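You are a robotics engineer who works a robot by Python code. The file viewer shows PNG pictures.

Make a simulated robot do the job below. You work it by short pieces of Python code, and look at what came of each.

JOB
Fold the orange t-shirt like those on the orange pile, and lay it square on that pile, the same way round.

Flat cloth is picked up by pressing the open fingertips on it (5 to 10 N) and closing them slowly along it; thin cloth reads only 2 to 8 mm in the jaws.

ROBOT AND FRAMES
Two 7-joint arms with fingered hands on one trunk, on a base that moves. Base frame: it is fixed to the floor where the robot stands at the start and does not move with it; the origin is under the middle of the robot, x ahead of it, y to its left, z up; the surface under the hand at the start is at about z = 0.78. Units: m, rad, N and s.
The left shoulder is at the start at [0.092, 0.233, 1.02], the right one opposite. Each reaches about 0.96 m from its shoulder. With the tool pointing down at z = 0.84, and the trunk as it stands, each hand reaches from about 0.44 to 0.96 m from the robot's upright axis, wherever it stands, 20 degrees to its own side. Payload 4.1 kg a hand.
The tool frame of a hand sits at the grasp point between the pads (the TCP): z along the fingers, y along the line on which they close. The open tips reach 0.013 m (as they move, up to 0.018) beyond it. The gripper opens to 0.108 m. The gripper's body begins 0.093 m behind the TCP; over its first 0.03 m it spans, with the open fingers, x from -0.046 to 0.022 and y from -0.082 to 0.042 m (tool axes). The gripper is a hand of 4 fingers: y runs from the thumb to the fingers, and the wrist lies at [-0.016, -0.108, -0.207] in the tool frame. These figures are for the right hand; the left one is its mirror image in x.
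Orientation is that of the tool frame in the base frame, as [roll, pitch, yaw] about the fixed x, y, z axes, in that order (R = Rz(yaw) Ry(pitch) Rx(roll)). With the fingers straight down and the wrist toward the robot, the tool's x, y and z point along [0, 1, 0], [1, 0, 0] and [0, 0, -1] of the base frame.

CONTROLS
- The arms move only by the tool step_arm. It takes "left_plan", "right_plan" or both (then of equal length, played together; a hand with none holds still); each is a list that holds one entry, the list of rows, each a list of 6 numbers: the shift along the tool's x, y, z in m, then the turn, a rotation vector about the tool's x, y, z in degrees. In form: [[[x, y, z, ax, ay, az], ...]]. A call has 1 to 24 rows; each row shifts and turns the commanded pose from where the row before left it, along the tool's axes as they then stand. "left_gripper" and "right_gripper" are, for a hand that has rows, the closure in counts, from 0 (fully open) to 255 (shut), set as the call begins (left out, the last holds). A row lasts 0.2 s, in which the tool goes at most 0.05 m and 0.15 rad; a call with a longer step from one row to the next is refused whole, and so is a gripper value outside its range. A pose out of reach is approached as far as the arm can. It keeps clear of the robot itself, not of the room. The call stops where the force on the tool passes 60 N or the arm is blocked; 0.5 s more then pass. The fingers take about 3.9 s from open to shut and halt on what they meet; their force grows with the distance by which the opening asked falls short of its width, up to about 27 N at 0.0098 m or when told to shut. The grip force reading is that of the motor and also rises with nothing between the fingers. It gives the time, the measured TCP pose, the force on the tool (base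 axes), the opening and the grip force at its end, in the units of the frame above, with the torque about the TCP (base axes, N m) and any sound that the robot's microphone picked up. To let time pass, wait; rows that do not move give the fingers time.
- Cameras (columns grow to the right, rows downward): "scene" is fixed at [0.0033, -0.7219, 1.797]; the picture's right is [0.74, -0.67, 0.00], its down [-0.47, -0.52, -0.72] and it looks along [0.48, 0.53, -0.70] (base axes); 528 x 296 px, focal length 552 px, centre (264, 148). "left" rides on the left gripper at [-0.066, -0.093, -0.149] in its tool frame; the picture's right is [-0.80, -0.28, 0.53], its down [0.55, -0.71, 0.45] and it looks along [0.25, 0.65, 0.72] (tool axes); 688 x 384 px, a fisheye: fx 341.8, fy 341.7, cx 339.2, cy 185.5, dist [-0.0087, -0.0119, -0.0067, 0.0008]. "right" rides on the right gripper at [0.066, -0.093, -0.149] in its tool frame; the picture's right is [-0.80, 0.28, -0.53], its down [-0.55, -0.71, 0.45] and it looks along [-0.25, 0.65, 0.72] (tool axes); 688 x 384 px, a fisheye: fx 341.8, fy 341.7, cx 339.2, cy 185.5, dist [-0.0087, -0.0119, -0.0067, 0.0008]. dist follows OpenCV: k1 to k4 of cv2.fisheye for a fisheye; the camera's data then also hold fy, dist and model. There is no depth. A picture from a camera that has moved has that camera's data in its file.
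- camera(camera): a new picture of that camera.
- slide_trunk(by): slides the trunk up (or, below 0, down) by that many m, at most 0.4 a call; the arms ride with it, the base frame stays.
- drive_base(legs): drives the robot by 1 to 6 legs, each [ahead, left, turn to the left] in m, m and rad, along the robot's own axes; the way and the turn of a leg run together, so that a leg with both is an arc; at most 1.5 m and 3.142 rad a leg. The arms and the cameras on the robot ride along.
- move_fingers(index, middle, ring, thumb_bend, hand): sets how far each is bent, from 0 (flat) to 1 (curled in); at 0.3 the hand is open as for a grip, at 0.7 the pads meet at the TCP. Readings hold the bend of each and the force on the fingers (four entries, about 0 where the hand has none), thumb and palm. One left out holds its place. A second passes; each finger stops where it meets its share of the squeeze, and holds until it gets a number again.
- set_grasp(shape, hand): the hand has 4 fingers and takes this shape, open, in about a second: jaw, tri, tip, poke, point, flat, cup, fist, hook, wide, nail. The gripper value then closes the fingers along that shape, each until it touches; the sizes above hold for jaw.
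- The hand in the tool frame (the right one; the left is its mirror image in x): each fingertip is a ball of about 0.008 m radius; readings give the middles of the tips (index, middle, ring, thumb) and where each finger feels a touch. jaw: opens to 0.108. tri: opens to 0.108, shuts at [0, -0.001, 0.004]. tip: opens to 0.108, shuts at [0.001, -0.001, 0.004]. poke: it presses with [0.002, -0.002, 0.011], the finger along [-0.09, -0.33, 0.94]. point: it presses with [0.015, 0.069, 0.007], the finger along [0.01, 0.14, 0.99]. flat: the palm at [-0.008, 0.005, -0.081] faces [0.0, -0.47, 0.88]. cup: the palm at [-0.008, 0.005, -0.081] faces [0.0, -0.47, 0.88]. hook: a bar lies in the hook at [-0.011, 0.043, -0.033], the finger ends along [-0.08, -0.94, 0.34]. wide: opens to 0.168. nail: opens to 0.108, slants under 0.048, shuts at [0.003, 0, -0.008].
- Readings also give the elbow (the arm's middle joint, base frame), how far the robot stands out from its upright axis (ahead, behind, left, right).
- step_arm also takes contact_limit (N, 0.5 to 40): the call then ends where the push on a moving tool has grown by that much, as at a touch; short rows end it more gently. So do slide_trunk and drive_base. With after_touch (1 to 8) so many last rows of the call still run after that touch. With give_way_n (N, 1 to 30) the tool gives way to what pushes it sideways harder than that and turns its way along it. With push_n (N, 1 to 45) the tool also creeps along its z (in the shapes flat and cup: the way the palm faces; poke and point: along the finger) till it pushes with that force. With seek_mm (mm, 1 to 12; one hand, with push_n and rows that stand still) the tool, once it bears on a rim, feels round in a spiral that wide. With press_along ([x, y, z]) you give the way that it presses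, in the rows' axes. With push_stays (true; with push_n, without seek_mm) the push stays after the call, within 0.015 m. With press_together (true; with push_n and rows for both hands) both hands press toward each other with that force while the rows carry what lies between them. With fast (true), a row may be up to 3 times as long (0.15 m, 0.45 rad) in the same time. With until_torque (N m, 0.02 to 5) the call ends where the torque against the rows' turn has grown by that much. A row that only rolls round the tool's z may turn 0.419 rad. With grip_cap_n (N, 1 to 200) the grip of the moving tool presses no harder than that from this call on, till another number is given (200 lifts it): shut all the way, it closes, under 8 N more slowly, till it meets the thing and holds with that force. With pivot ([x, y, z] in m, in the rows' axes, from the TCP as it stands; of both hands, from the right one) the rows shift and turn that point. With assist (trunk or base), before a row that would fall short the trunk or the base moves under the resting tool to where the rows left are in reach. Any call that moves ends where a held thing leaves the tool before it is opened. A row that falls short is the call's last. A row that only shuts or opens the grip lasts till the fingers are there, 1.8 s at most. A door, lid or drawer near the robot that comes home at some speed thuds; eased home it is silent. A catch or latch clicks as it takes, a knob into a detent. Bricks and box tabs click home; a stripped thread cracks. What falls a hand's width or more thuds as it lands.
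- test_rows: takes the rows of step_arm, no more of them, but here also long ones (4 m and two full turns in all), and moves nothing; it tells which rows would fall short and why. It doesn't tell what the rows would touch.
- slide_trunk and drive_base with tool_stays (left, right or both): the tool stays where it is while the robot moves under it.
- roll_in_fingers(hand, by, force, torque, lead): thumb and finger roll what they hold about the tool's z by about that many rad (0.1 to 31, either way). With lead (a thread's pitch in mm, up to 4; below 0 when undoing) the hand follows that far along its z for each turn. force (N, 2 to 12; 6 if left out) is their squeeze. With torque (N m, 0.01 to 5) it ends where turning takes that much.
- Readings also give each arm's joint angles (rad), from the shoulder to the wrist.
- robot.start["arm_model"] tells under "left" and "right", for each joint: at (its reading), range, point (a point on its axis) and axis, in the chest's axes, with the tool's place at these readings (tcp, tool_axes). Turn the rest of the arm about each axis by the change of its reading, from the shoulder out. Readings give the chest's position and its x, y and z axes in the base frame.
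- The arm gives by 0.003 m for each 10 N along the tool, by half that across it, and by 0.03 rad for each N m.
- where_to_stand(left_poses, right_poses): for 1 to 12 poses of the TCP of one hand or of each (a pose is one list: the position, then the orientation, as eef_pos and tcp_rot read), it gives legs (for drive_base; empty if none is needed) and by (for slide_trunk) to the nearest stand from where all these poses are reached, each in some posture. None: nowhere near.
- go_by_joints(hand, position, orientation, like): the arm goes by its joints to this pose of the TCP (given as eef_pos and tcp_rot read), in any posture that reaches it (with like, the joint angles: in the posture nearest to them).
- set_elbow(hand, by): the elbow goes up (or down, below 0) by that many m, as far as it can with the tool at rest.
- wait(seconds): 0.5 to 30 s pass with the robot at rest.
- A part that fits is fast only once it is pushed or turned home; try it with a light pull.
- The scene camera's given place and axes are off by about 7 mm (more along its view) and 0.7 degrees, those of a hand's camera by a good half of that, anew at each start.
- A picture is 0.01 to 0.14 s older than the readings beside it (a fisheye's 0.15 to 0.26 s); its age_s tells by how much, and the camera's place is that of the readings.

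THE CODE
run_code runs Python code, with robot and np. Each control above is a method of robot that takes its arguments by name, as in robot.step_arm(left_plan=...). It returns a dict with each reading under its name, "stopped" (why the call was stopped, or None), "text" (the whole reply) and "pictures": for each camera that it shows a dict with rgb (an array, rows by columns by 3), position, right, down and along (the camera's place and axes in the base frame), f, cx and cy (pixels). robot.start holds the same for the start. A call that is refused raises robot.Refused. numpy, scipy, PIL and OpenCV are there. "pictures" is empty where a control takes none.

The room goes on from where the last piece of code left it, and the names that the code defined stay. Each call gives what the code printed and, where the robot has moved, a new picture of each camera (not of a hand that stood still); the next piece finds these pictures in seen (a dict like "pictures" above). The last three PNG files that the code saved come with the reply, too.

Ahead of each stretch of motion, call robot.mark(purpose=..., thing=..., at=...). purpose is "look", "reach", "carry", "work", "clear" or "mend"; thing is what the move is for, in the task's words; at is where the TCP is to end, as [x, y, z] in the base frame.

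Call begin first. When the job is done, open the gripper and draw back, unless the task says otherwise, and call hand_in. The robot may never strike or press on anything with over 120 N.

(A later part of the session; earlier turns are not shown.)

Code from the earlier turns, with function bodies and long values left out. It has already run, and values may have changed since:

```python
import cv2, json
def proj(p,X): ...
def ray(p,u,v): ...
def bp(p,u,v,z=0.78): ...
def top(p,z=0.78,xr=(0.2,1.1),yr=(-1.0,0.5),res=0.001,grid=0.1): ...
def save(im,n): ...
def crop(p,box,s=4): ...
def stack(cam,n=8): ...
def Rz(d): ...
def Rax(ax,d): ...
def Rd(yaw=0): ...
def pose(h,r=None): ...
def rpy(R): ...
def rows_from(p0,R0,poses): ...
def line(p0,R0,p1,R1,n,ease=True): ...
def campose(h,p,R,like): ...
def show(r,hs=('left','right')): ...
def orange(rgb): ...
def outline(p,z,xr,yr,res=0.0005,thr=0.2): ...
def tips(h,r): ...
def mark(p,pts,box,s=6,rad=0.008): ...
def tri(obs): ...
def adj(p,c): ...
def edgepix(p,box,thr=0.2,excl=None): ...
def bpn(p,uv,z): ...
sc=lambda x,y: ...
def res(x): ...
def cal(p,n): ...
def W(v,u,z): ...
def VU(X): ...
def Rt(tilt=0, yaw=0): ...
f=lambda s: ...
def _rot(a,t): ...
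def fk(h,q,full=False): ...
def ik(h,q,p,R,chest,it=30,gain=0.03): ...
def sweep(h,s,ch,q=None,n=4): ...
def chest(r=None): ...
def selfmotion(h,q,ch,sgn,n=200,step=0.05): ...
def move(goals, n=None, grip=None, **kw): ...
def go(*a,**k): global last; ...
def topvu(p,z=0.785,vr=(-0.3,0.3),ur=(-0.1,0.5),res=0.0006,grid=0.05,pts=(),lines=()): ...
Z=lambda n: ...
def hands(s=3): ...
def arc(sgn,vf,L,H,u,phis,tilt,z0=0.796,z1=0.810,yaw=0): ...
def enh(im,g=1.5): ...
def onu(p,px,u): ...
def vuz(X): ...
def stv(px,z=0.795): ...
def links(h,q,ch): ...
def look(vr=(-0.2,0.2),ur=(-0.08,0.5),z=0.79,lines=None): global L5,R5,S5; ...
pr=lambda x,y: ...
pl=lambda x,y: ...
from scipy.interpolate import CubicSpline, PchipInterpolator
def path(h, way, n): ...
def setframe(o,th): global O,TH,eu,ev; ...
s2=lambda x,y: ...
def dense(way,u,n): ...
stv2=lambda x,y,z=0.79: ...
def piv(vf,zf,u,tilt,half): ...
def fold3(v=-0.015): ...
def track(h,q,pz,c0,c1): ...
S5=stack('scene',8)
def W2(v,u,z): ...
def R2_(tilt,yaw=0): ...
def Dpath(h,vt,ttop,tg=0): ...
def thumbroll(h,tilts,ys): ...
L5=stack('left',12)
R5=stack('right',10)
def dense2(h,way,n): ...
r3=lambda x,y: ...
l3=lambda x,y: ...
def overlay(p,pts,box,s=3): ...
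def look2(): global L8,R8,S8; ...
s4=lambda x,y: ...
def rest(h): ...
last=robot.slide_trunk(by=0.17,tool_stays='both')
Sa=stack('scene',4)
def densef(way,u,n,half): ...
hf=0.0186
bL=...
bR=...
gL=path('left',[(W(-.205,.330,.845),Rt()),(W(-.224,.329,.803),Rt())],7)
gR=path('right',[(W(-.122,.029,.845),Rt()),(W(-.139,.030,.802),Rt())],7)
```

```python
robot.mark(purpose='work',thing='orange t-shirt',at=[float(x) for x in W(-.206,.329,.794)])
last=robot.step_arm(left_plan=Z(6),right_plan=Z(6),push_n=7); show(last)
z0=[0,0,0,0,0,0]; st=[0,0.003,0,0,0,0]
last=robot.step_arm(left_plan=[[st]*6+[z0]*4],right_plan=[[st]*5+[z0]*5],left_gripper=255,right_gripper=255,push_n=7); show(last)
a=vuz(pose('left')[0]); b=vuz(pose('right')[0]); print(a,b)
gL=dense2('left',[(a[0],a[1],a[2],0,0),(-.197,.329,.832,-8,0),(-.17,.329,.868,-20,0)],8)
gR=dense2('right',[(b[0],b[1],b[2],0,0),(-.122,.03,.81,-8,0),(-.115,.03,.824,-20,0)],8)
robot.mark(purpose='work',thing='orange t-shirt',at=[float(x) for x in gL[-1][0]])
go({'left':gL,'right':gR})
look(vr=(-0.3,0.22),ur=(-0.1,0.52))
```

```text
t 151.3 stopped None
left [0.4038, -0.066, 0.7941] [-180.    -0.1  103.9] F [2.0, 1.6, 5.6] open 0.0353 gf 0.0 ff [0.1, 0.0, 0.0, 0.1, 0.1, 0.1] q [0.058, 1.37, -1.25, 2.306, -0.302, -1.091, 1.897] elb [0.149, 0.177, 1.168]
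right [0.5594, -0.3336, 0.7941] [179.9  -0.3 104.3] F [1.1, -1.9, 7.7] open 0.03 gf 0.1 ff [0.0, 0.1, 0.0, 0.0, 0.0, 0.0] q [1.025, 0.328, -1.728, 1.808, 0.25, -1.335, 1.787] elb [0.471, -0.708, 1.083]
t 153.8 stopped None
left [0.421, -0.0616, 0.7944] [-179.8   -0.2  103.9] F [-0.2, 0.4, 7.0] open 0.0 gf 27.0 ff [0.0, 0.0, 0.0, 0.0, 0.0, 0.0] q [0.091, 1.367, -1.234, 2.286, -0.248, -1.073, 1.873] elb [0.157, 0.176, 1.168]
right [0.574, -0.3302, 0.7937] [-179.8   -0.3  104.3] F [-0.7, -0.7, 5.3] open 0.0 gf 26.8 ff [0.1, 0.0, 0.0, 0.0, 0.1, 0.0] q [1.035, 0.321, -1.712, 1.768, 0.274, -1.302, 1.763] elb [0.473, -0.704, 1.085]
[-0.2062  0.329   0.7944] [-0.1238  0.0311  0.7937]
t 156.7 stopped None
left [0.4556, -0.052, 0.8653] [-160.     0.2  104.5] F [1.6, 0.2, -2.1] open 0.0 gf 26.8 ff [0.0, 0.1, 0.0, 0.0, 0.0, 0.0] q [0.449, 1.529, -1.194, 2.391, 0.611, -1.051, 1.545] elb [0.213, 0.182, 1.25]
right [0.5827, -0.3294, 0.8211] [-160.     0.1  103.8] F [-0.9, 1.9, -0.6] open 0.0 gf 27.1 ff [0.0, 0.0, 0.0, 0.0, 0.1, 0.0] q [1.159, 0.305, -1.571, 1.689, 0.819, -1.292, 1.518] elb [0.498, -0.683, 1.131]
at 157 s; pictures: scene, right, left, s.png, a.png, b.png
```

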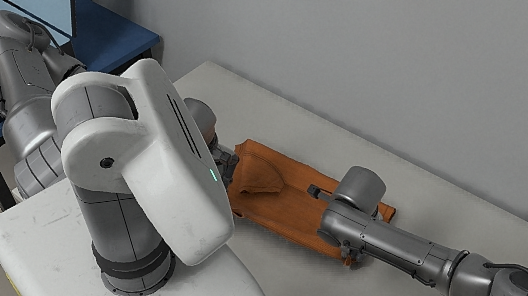

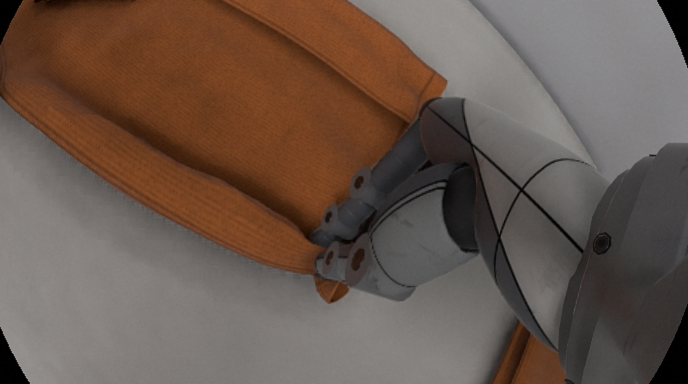

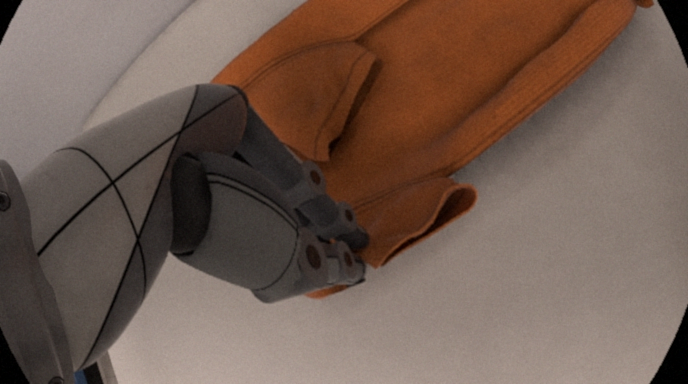

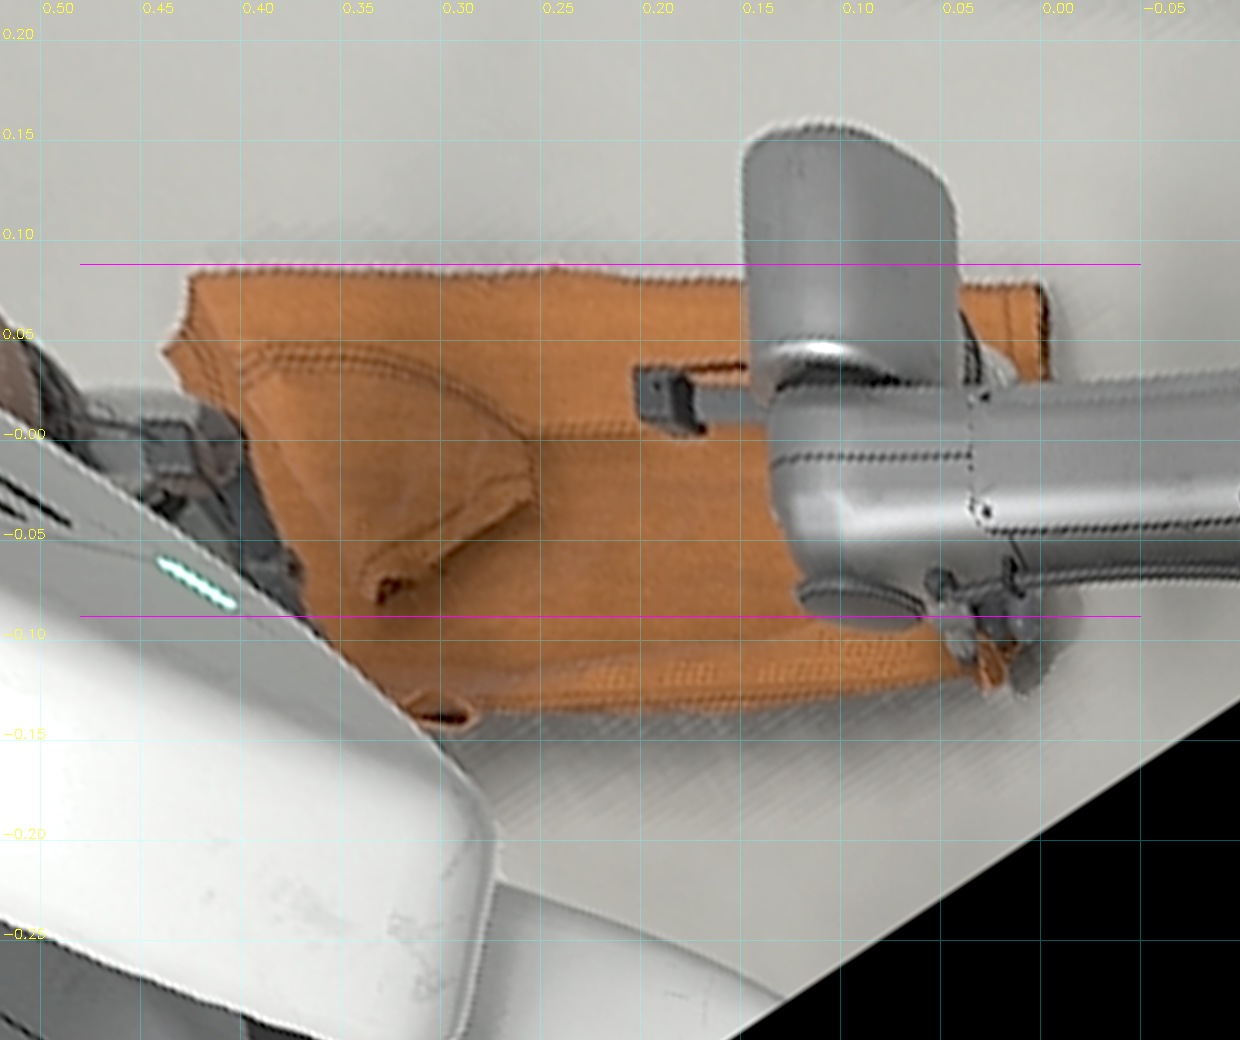

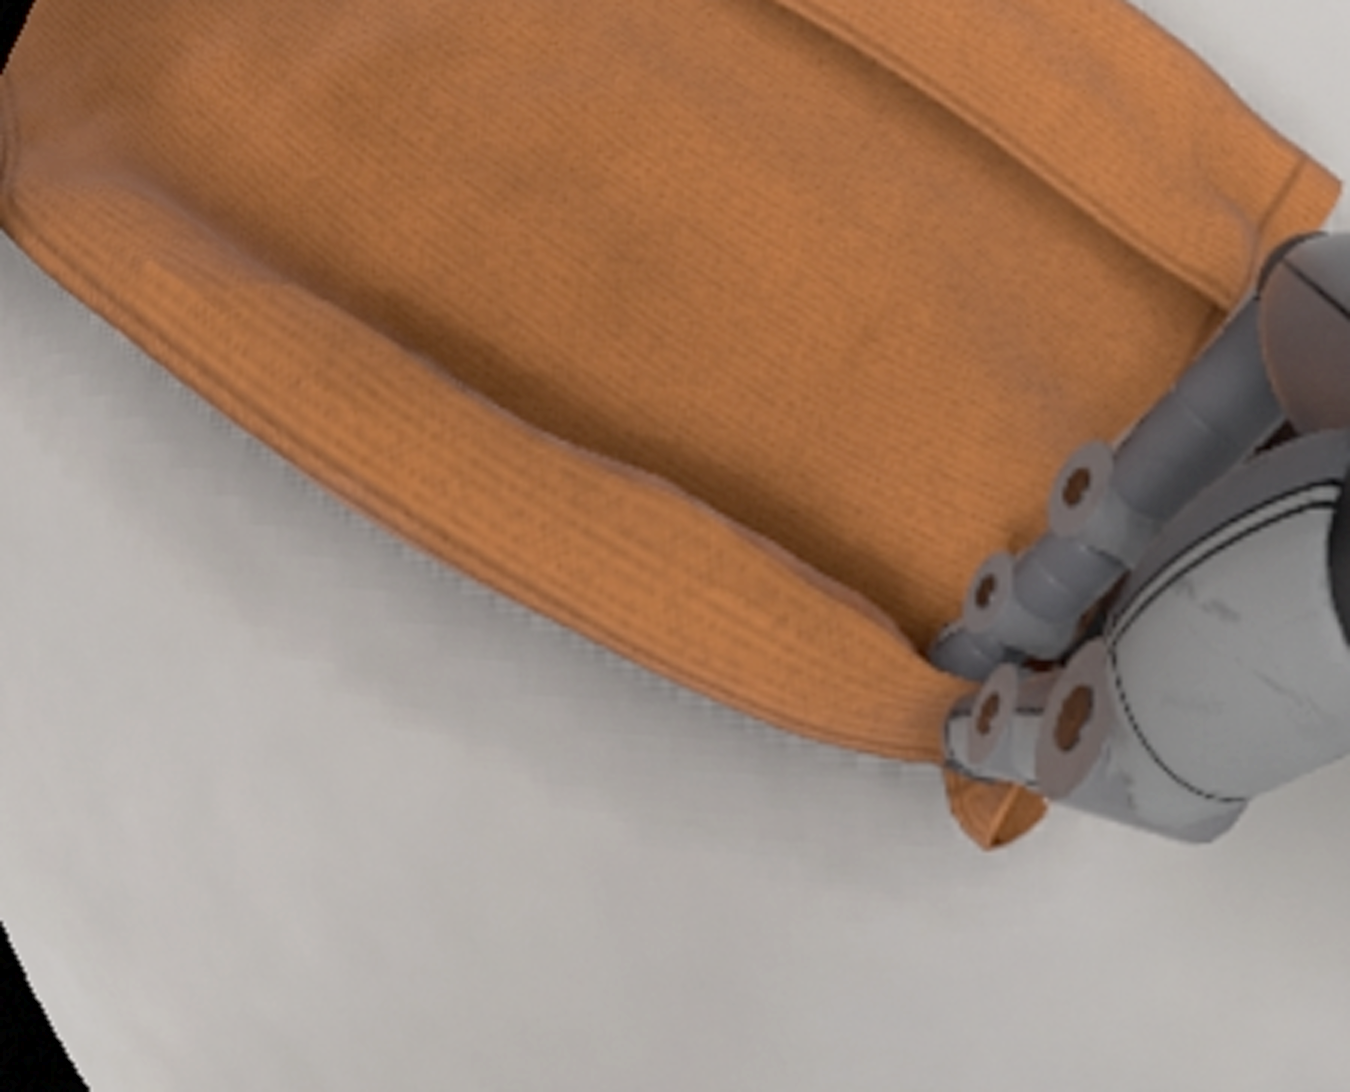

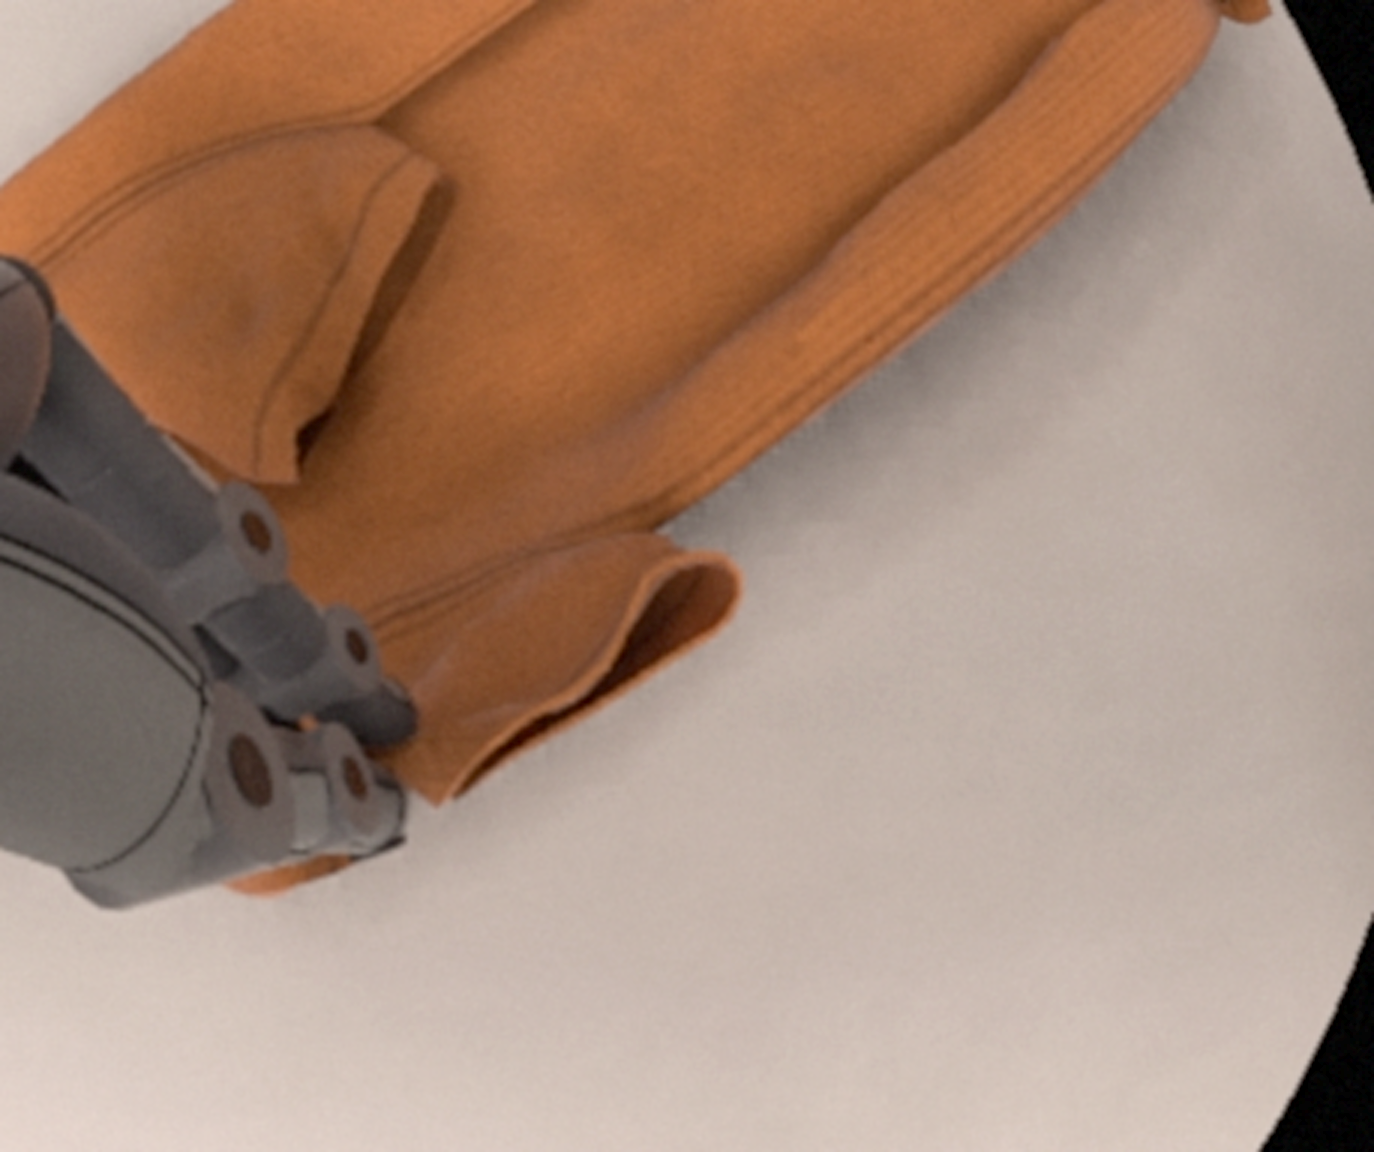

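```python
a=vuz(pose('left')[0]); b=vuz(pose('right')[0])
gL=dense2('left',[(a[0],a[1],a[2],-20,0),(-.13,.328,.89,-32,0),(-.088,.327,.892,-42,0),(-.05,.326,.876,-50,0),(-.004,.326,.842,-56,0)],14)
gR=dense2('right',[(b[0],b[1],b[2],-20,0),(-.103,.029,.833,-30,0),(-.089,.028,.836,-38,0),(-.076,.027,.833,-45,0),(-.059,.027,.826,-50,0)],14)
t=robot.test_rows(**move({'left':gL,'right':gR}))['text']; print(t[:600])
if t.startswith('every row'):
    robot.mark(purpose='work',thing='orange t-shirt',at=[float(x) for x in gL[-1][0]])
    go({'left':gL,'right':gR})
    look(vr=(-0.3,0.22),ur=(-0.1,0.52))
```

```text
every row is in reach
left fingertips at the last pose, as now bent (base frame): [[0.618, -0.024, 0.837], [0.613, -0.006, 0.837], [0.611, 0.011, 0.841], [0.609, -0.018, 0.848]]
right fingertips at the last pose, as now bent (base frame): [[0.633, -0.31, 0.82], [0.638, -0.33, 0.824], [0.644, -0.344, 0.826], [0.629, -0.319, 0.831]]
t 161.1 stopped None
left [0.6181, -0.015, 0.8421] [-124.2   -0.3  104. ] F [3.2, 0.2, -3.8] open 0.0 gf 26.9 ff [0.0, 0.0, 0.0, 0.1, 0.1, 0.1] q [0.944, 1.002, -1.222, 1.272, 1.621, -1.477, 0.653] elb [0.4021, 0.072, 1.183]
right [0.637, -0.3191, 0.8254] [-130.    -0.1  104.6] F [-2.2, 3.3, -2.5] open 0.0 gf 27.4 ff [0.0, 0.0, 0.1, 0.1, 0.0, 0.0] q [1.312, -0.054, -1.454, 0.726, 1.567, -1.421, 0.756] elb [0.485, -0.536, 1.16]
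at 161 s; pictures: scene, right, left, s.png, a.png, b.png
```

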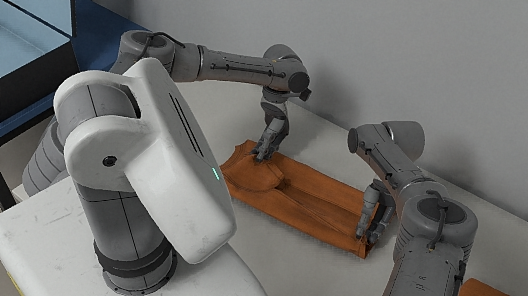

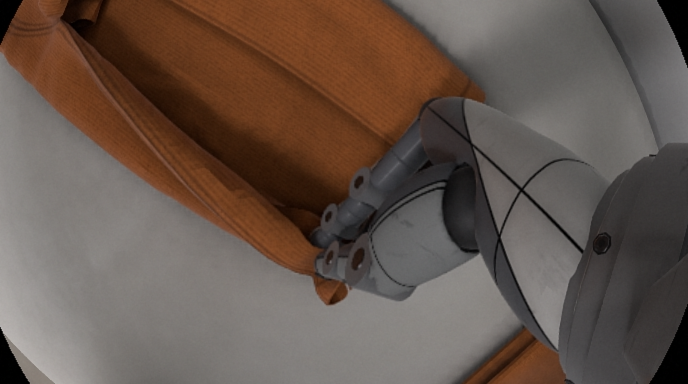

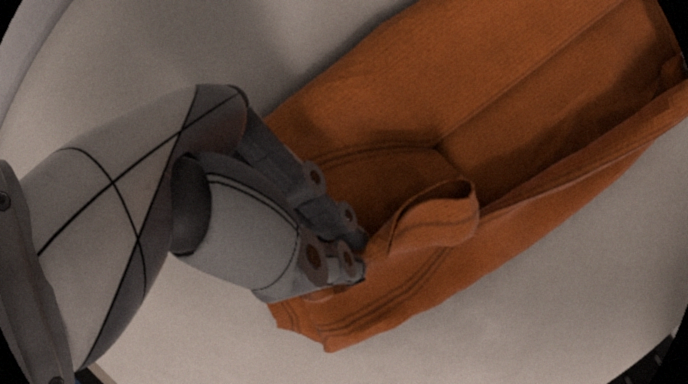

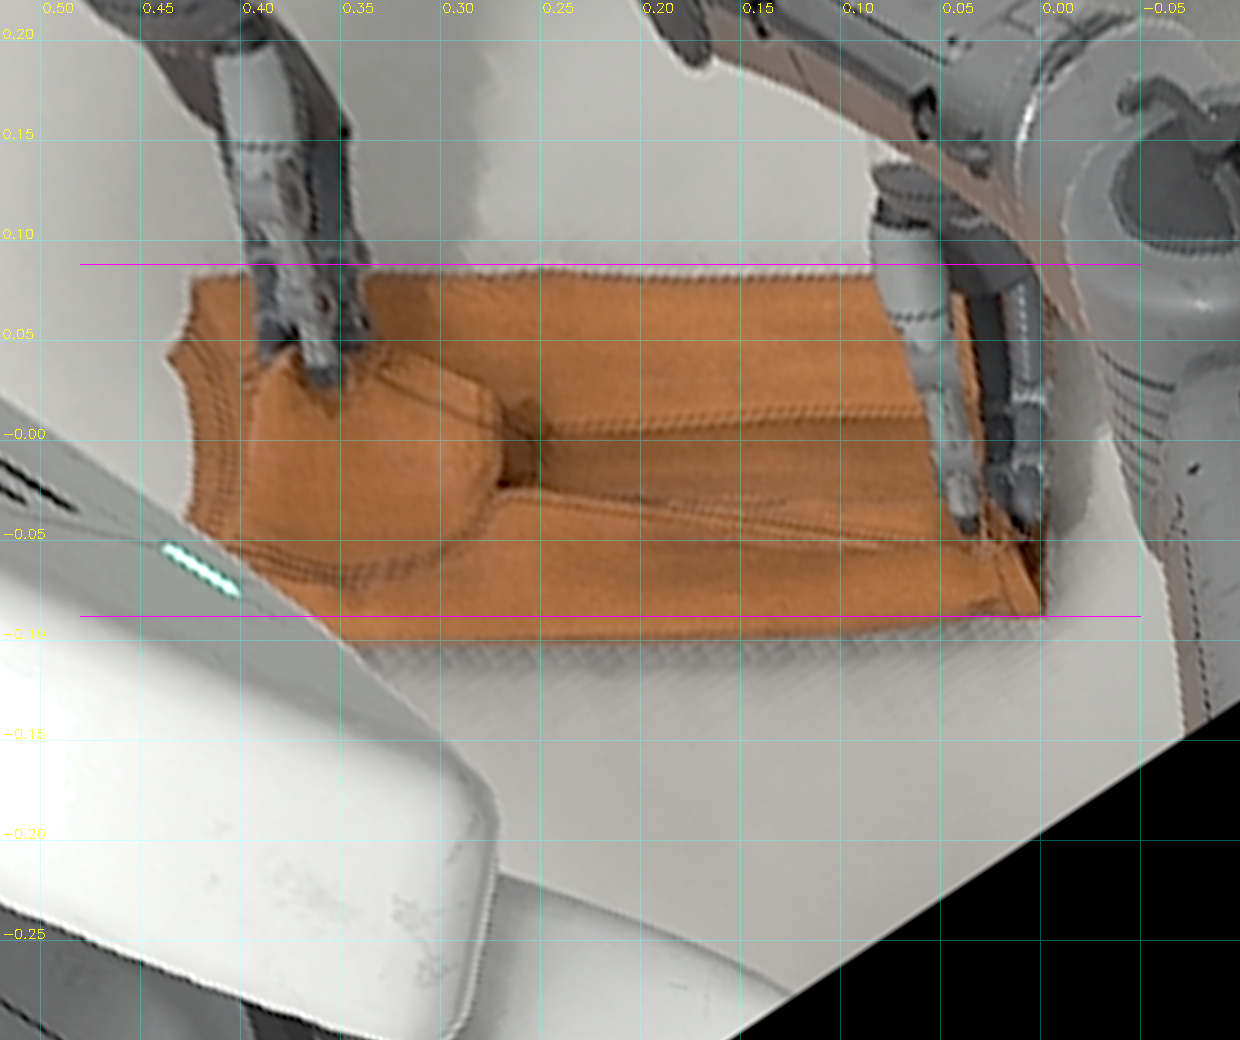

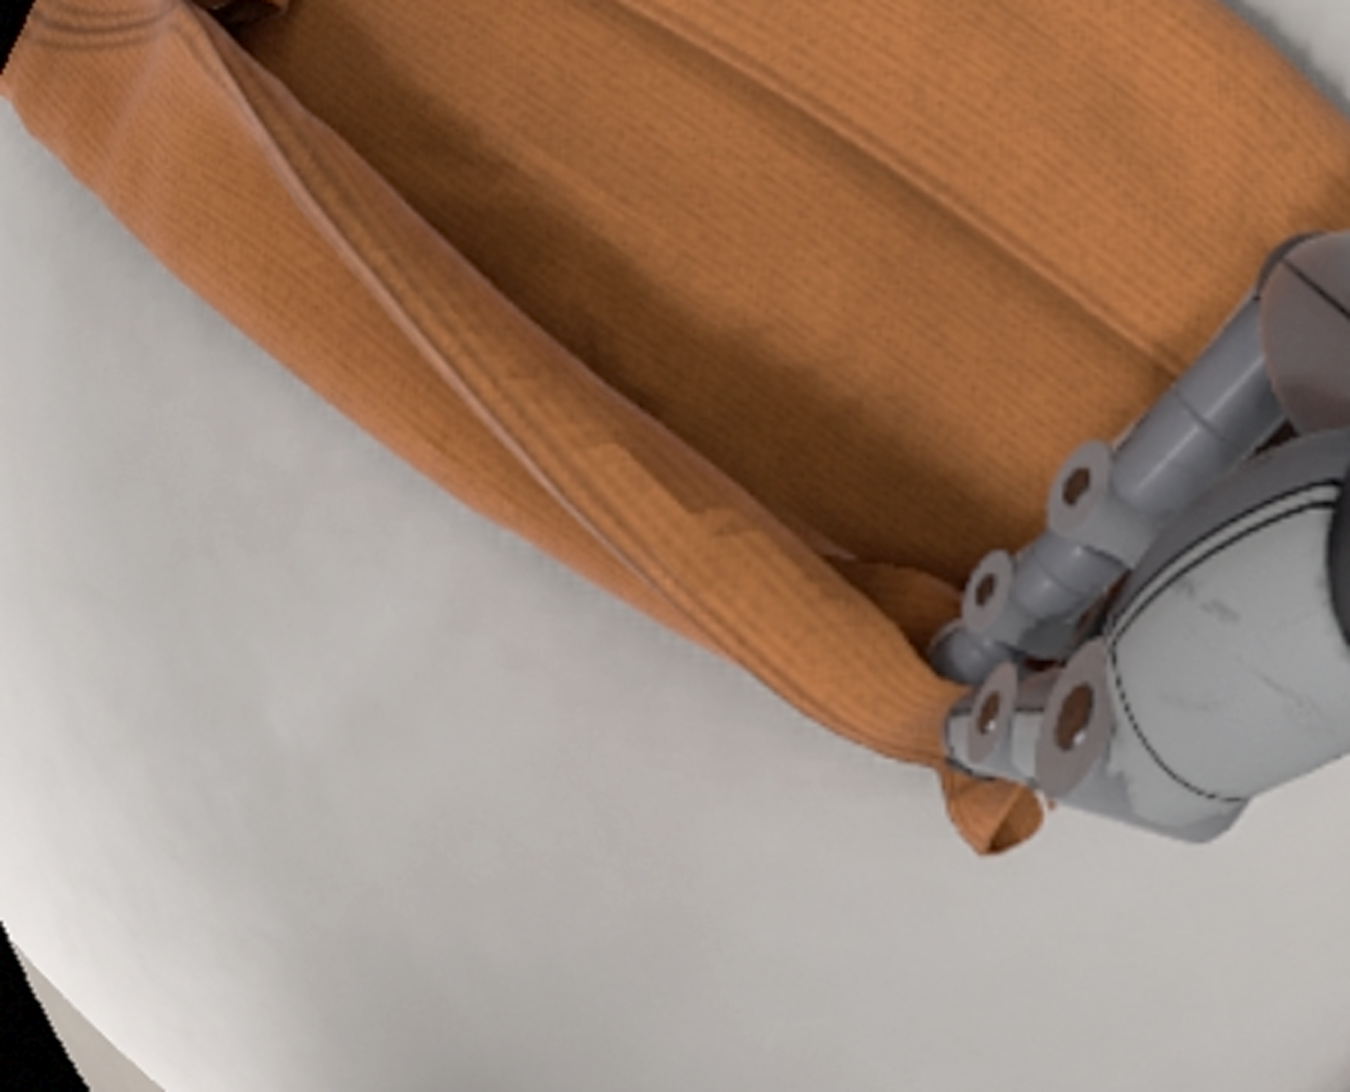

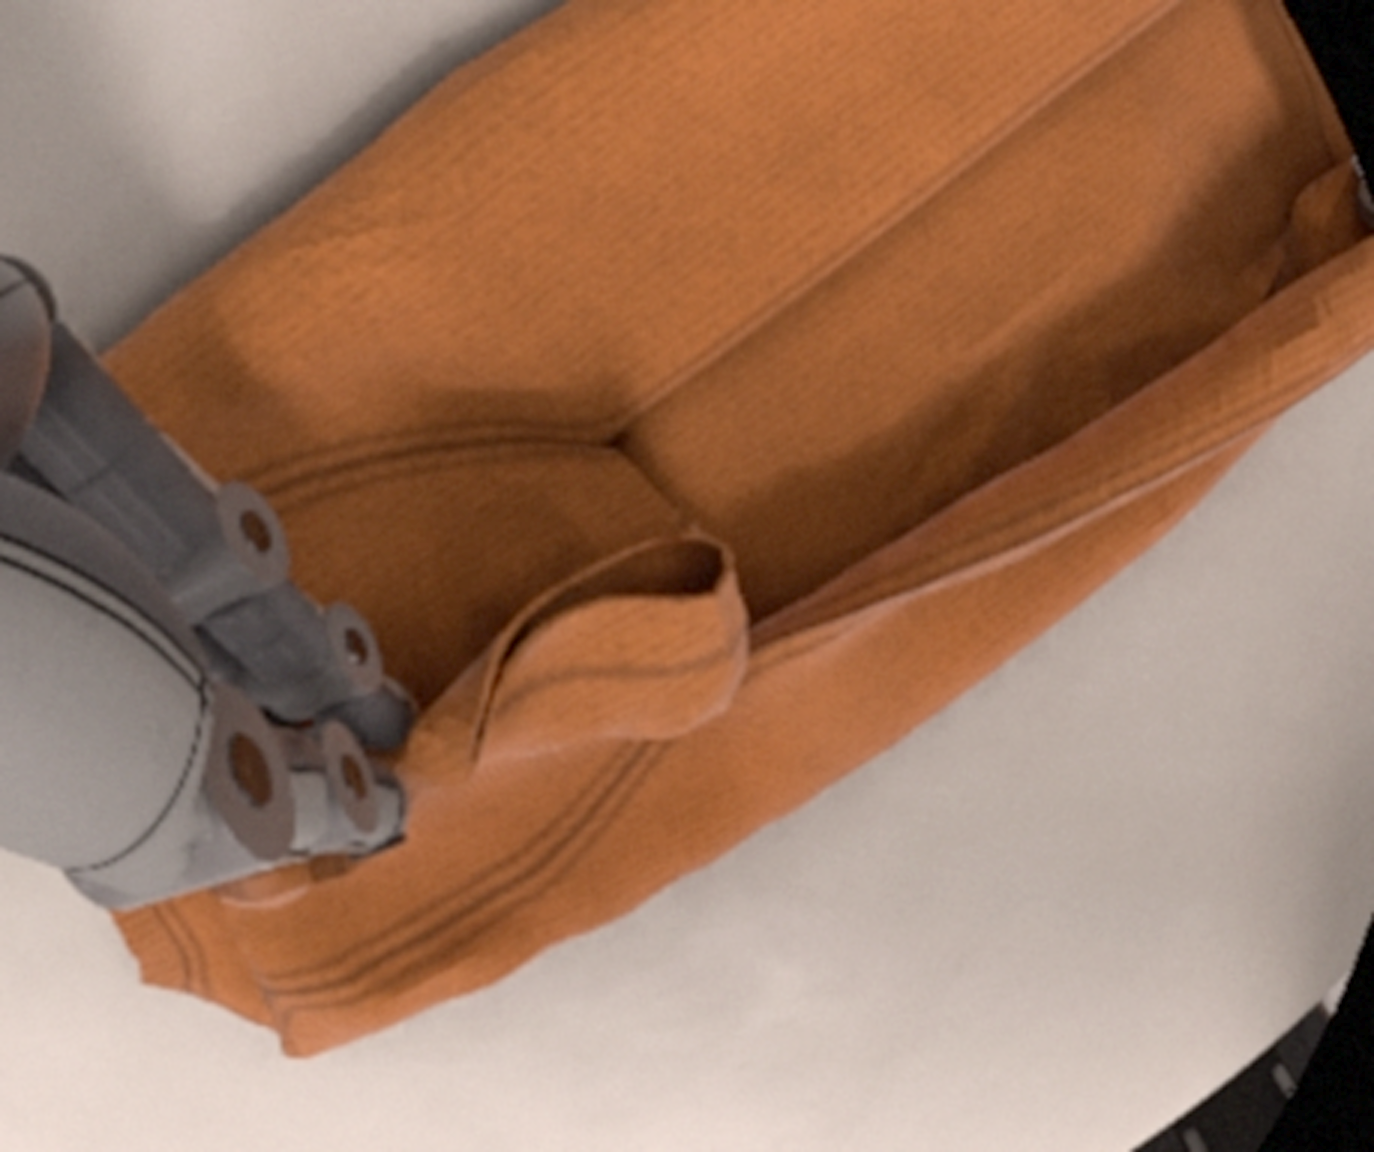

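```python
a=vuz(pose('left')[0]); b=vuz(pose('right')[0])
gL=dense2('left',[(a[0],a[1],a[2],-56,0),(.005,.326,.838,-56,0),(.013,.326,.833,-56,0)],3)
gR=dense2('right',[(b[0],b[1],b[2],-50,0),(-.058,.027,.824,-50,0),(-.056,.027,.822,-50,0)],3)
t=robot.test_rows(**move({'left':gL,'right':gR}))['text']; print(t[:100])
robot.mark(purpose='work',thing='orange t-shirt',at=[float(x) for x in gL[-1][0]])
go({'left':gL,'right':gR})
Sa=stack('scene',4)
robot.mark(purpose='clear',thing='orange t-shirt',at=[float(x) for x in gL[-1][0]])
last=robot.step_arm(left_plan=Z(1),right_plan=Z(1),left_gripper=212,right_gripper=212); show(last)
look(vr=(-0.2,0.22),ur=(-0.1,0.52))
print([np.round(vuz(t),3) for t in tips('left',last)],[np.round(vuz(t),3) for t in tips('right',last)])
```

```text
every row is in reach
left fingertips at the last pose, as now bent (base frame): [[0.634, -0.02, 0.
t 162.3 stopped None
left [0.6341, -0.0103, 0.8327] [-123.7    0.   104.5] F [2.5, 0.5, -0.9] open 0.0 gf 27.2 ff [0.0, 0.1, 0.1, 0.1, 0.0, 0.0] q [0.96, 0.937, -1.22, 1.131, 1.625, -1.491, 0.583] elb [0.416, 0.053, 1.173]
right [0.6414, -0.3166, 0.8224] [-130.     0.3  104.1] F [-3.7, 3.7, -2.3] open 0.0 gf 26.9 ff [0.0, 0.1, 0.1, 0.0, 0.0, 0.1] q [1.318, -0.101, -1.45, 0.628, 1.569, -1.422, 0.714] elb [0.478, -0.52, 1.159]
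t 163.8 stopped None
left [0.635, -0.0104, 0.8322] [-123.9    0.5  104.6] F [2.9, 0.1, -1.8] open 0.0192 gf 0.1 ff [0.0, 0.0, 0.0, 0.1, 0.0, 0.0] q [0.958, 0.937, -1.216, 1.129, 1.627, -1.485, 0.578] elb [0.416, 0.053, 1.173]
right [0.6413, -0.3169, 0.8223] [-129.9    0.2  104.1] F [-3.2, 3.5, -2.0] open 0.0193 gf 0.1 ff [0.0, 0.0, 0.0, 0.1, 0.0, 0.0] q [1.318, -0.101, -1.45, 0.628, 1.569, -1.422, 0.716] elb [0.478, -0.52, 1.159]
[array([0.02 , 0.318, 0.815]), array([0.02 , 0.336, 0.816]), array([0.023, 0.353, 0.819]), array([0.002, 0.327, 0.845])] [array([-0.048,  0.036,  0.808]), array([-0.048,  0.017,  0.806]), array([-0.045,  0.   ,  0.809]), array([-0.068,  0.028,  0.835])]
at 164 s; pictures: scene, right, left, s.png, a.png, b.png
```

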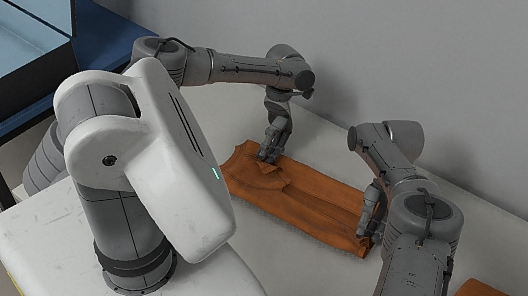

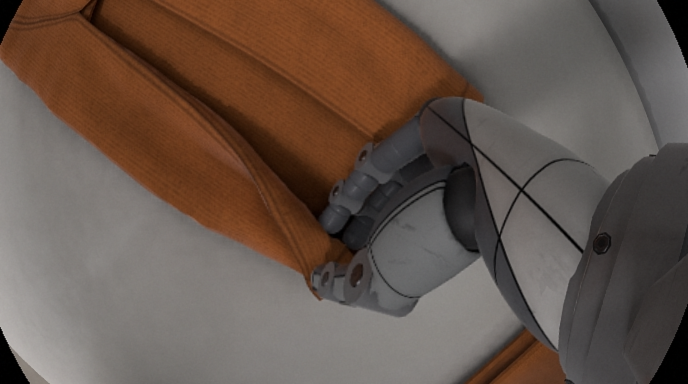

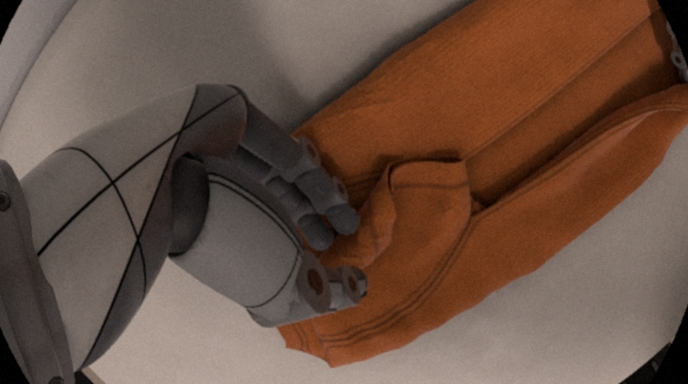

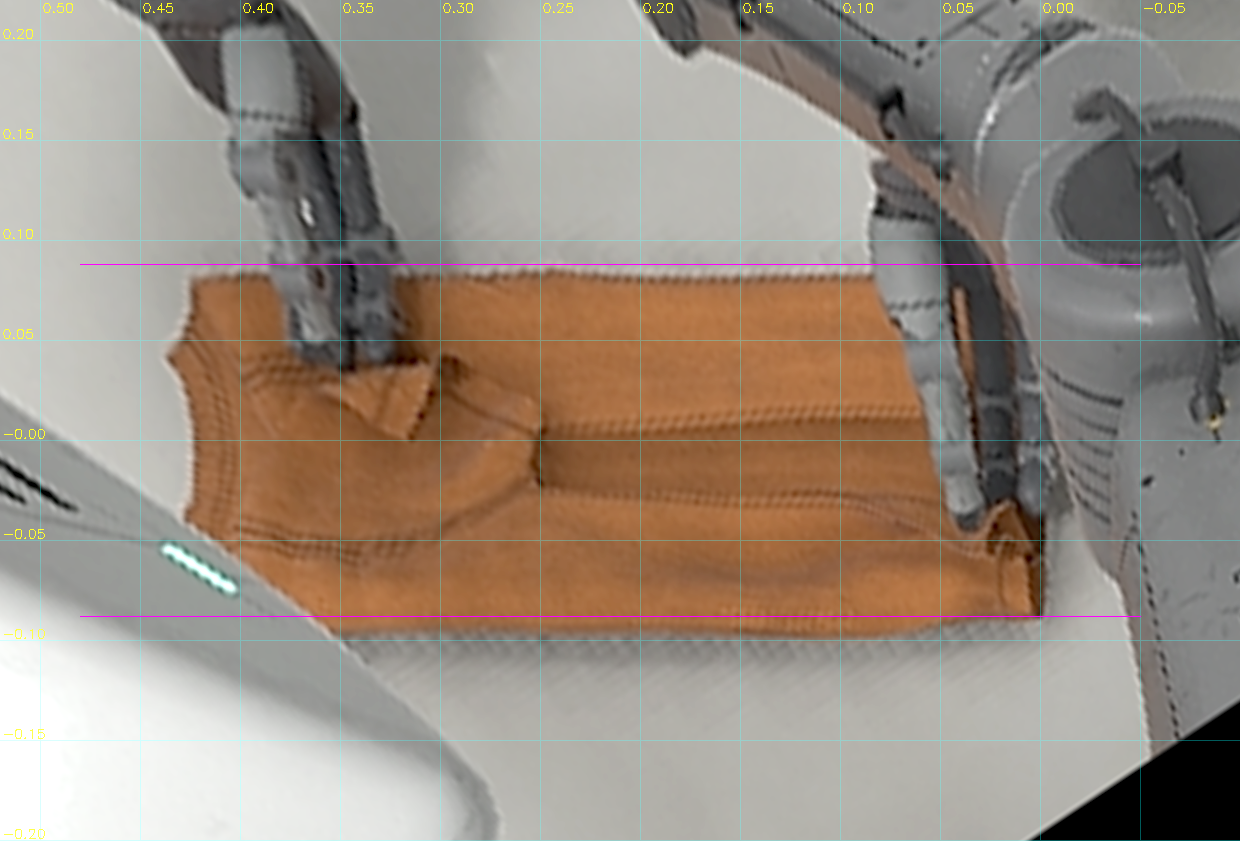

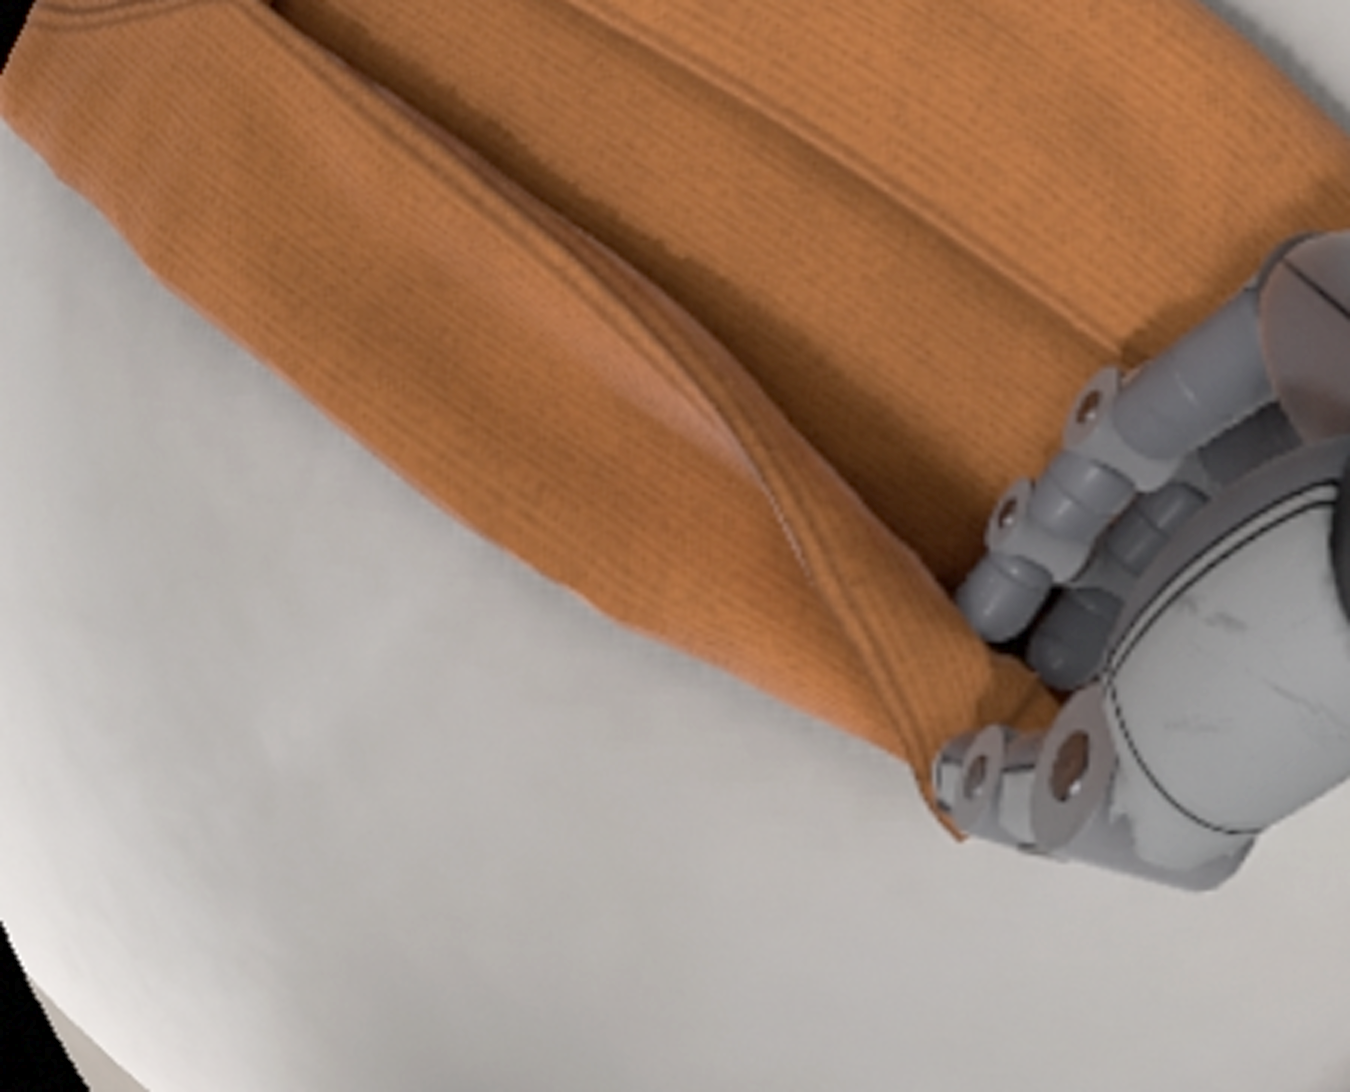

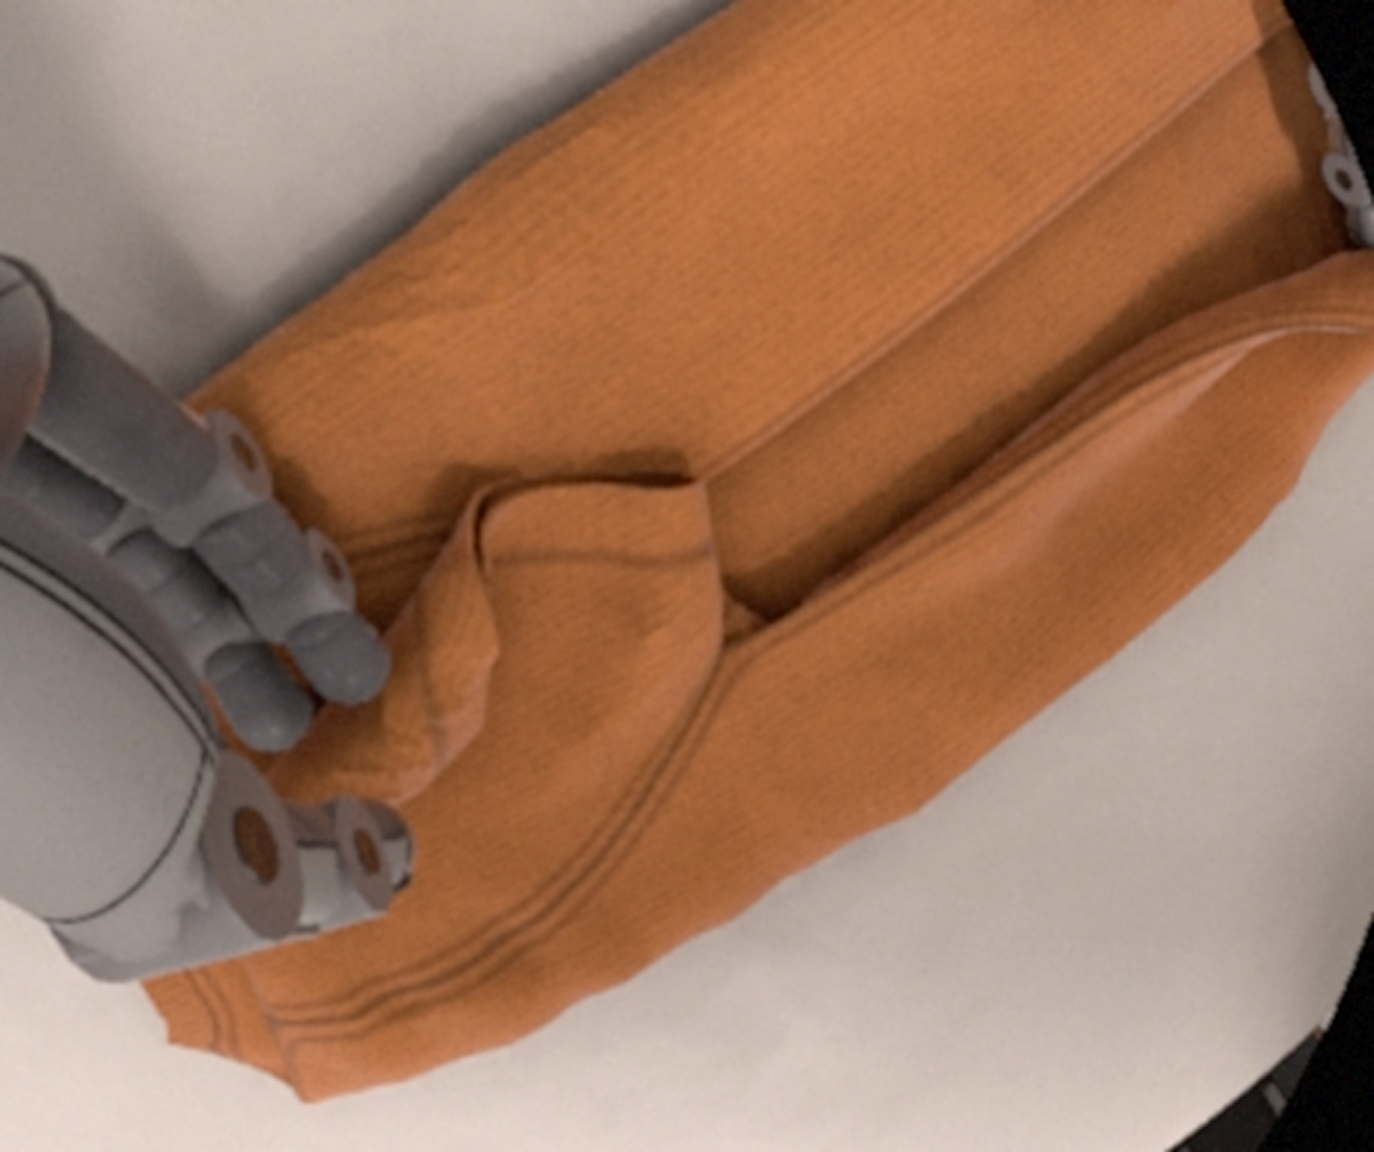

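```python
Sc=cal(S5,'scene')
def sp(px,py,vr=(-0.2,0.22),ur=(-0.1,0.52),z=0.79,res=0.0005):
    return proj(Sc,W(vr[1]-py*res,ur[1]-px*res,z))
for name,s_,pic,px in [('cuff tip',sp(410,440),L5,pl(440,765)),('cuff tip b',sp(410,440),L5,pl(405,800)),('cuff bend',sp(440,360),L5,pl(485,490)),('cuff low',sp(540,405),L5,pl(705,480))]:
    r=tri([(Sc,s_),(pic,px)]); print(name,r if not isinstance(r,tuple) else (vuz(r[0]).round(3),r[1:]))
save(enh(crop(S5,(225,130,400,270),7)),'s.png')
```

```text
cuff tip (array([-0.011,  0.313,  0.805]), ([array([-1.8, -1.1]), array([ 5.3, -6. ])],))
cuff tip b (array([-0.011,  0.317,  0.807]), ([array([-3.4, -2.3]), array([ 11.1, -11.9])],))
cuff bend (array([0.029, 0.284, 0.806]), ([array([3.1, 0.9]), array([-7.3, 11.4])],))
cuff low (array([0.007, 0.242, 0.804]), ([array([0.8, 0.1]), array([-1.7,  2.9])],))
at 164 s; pictures: s.png
```

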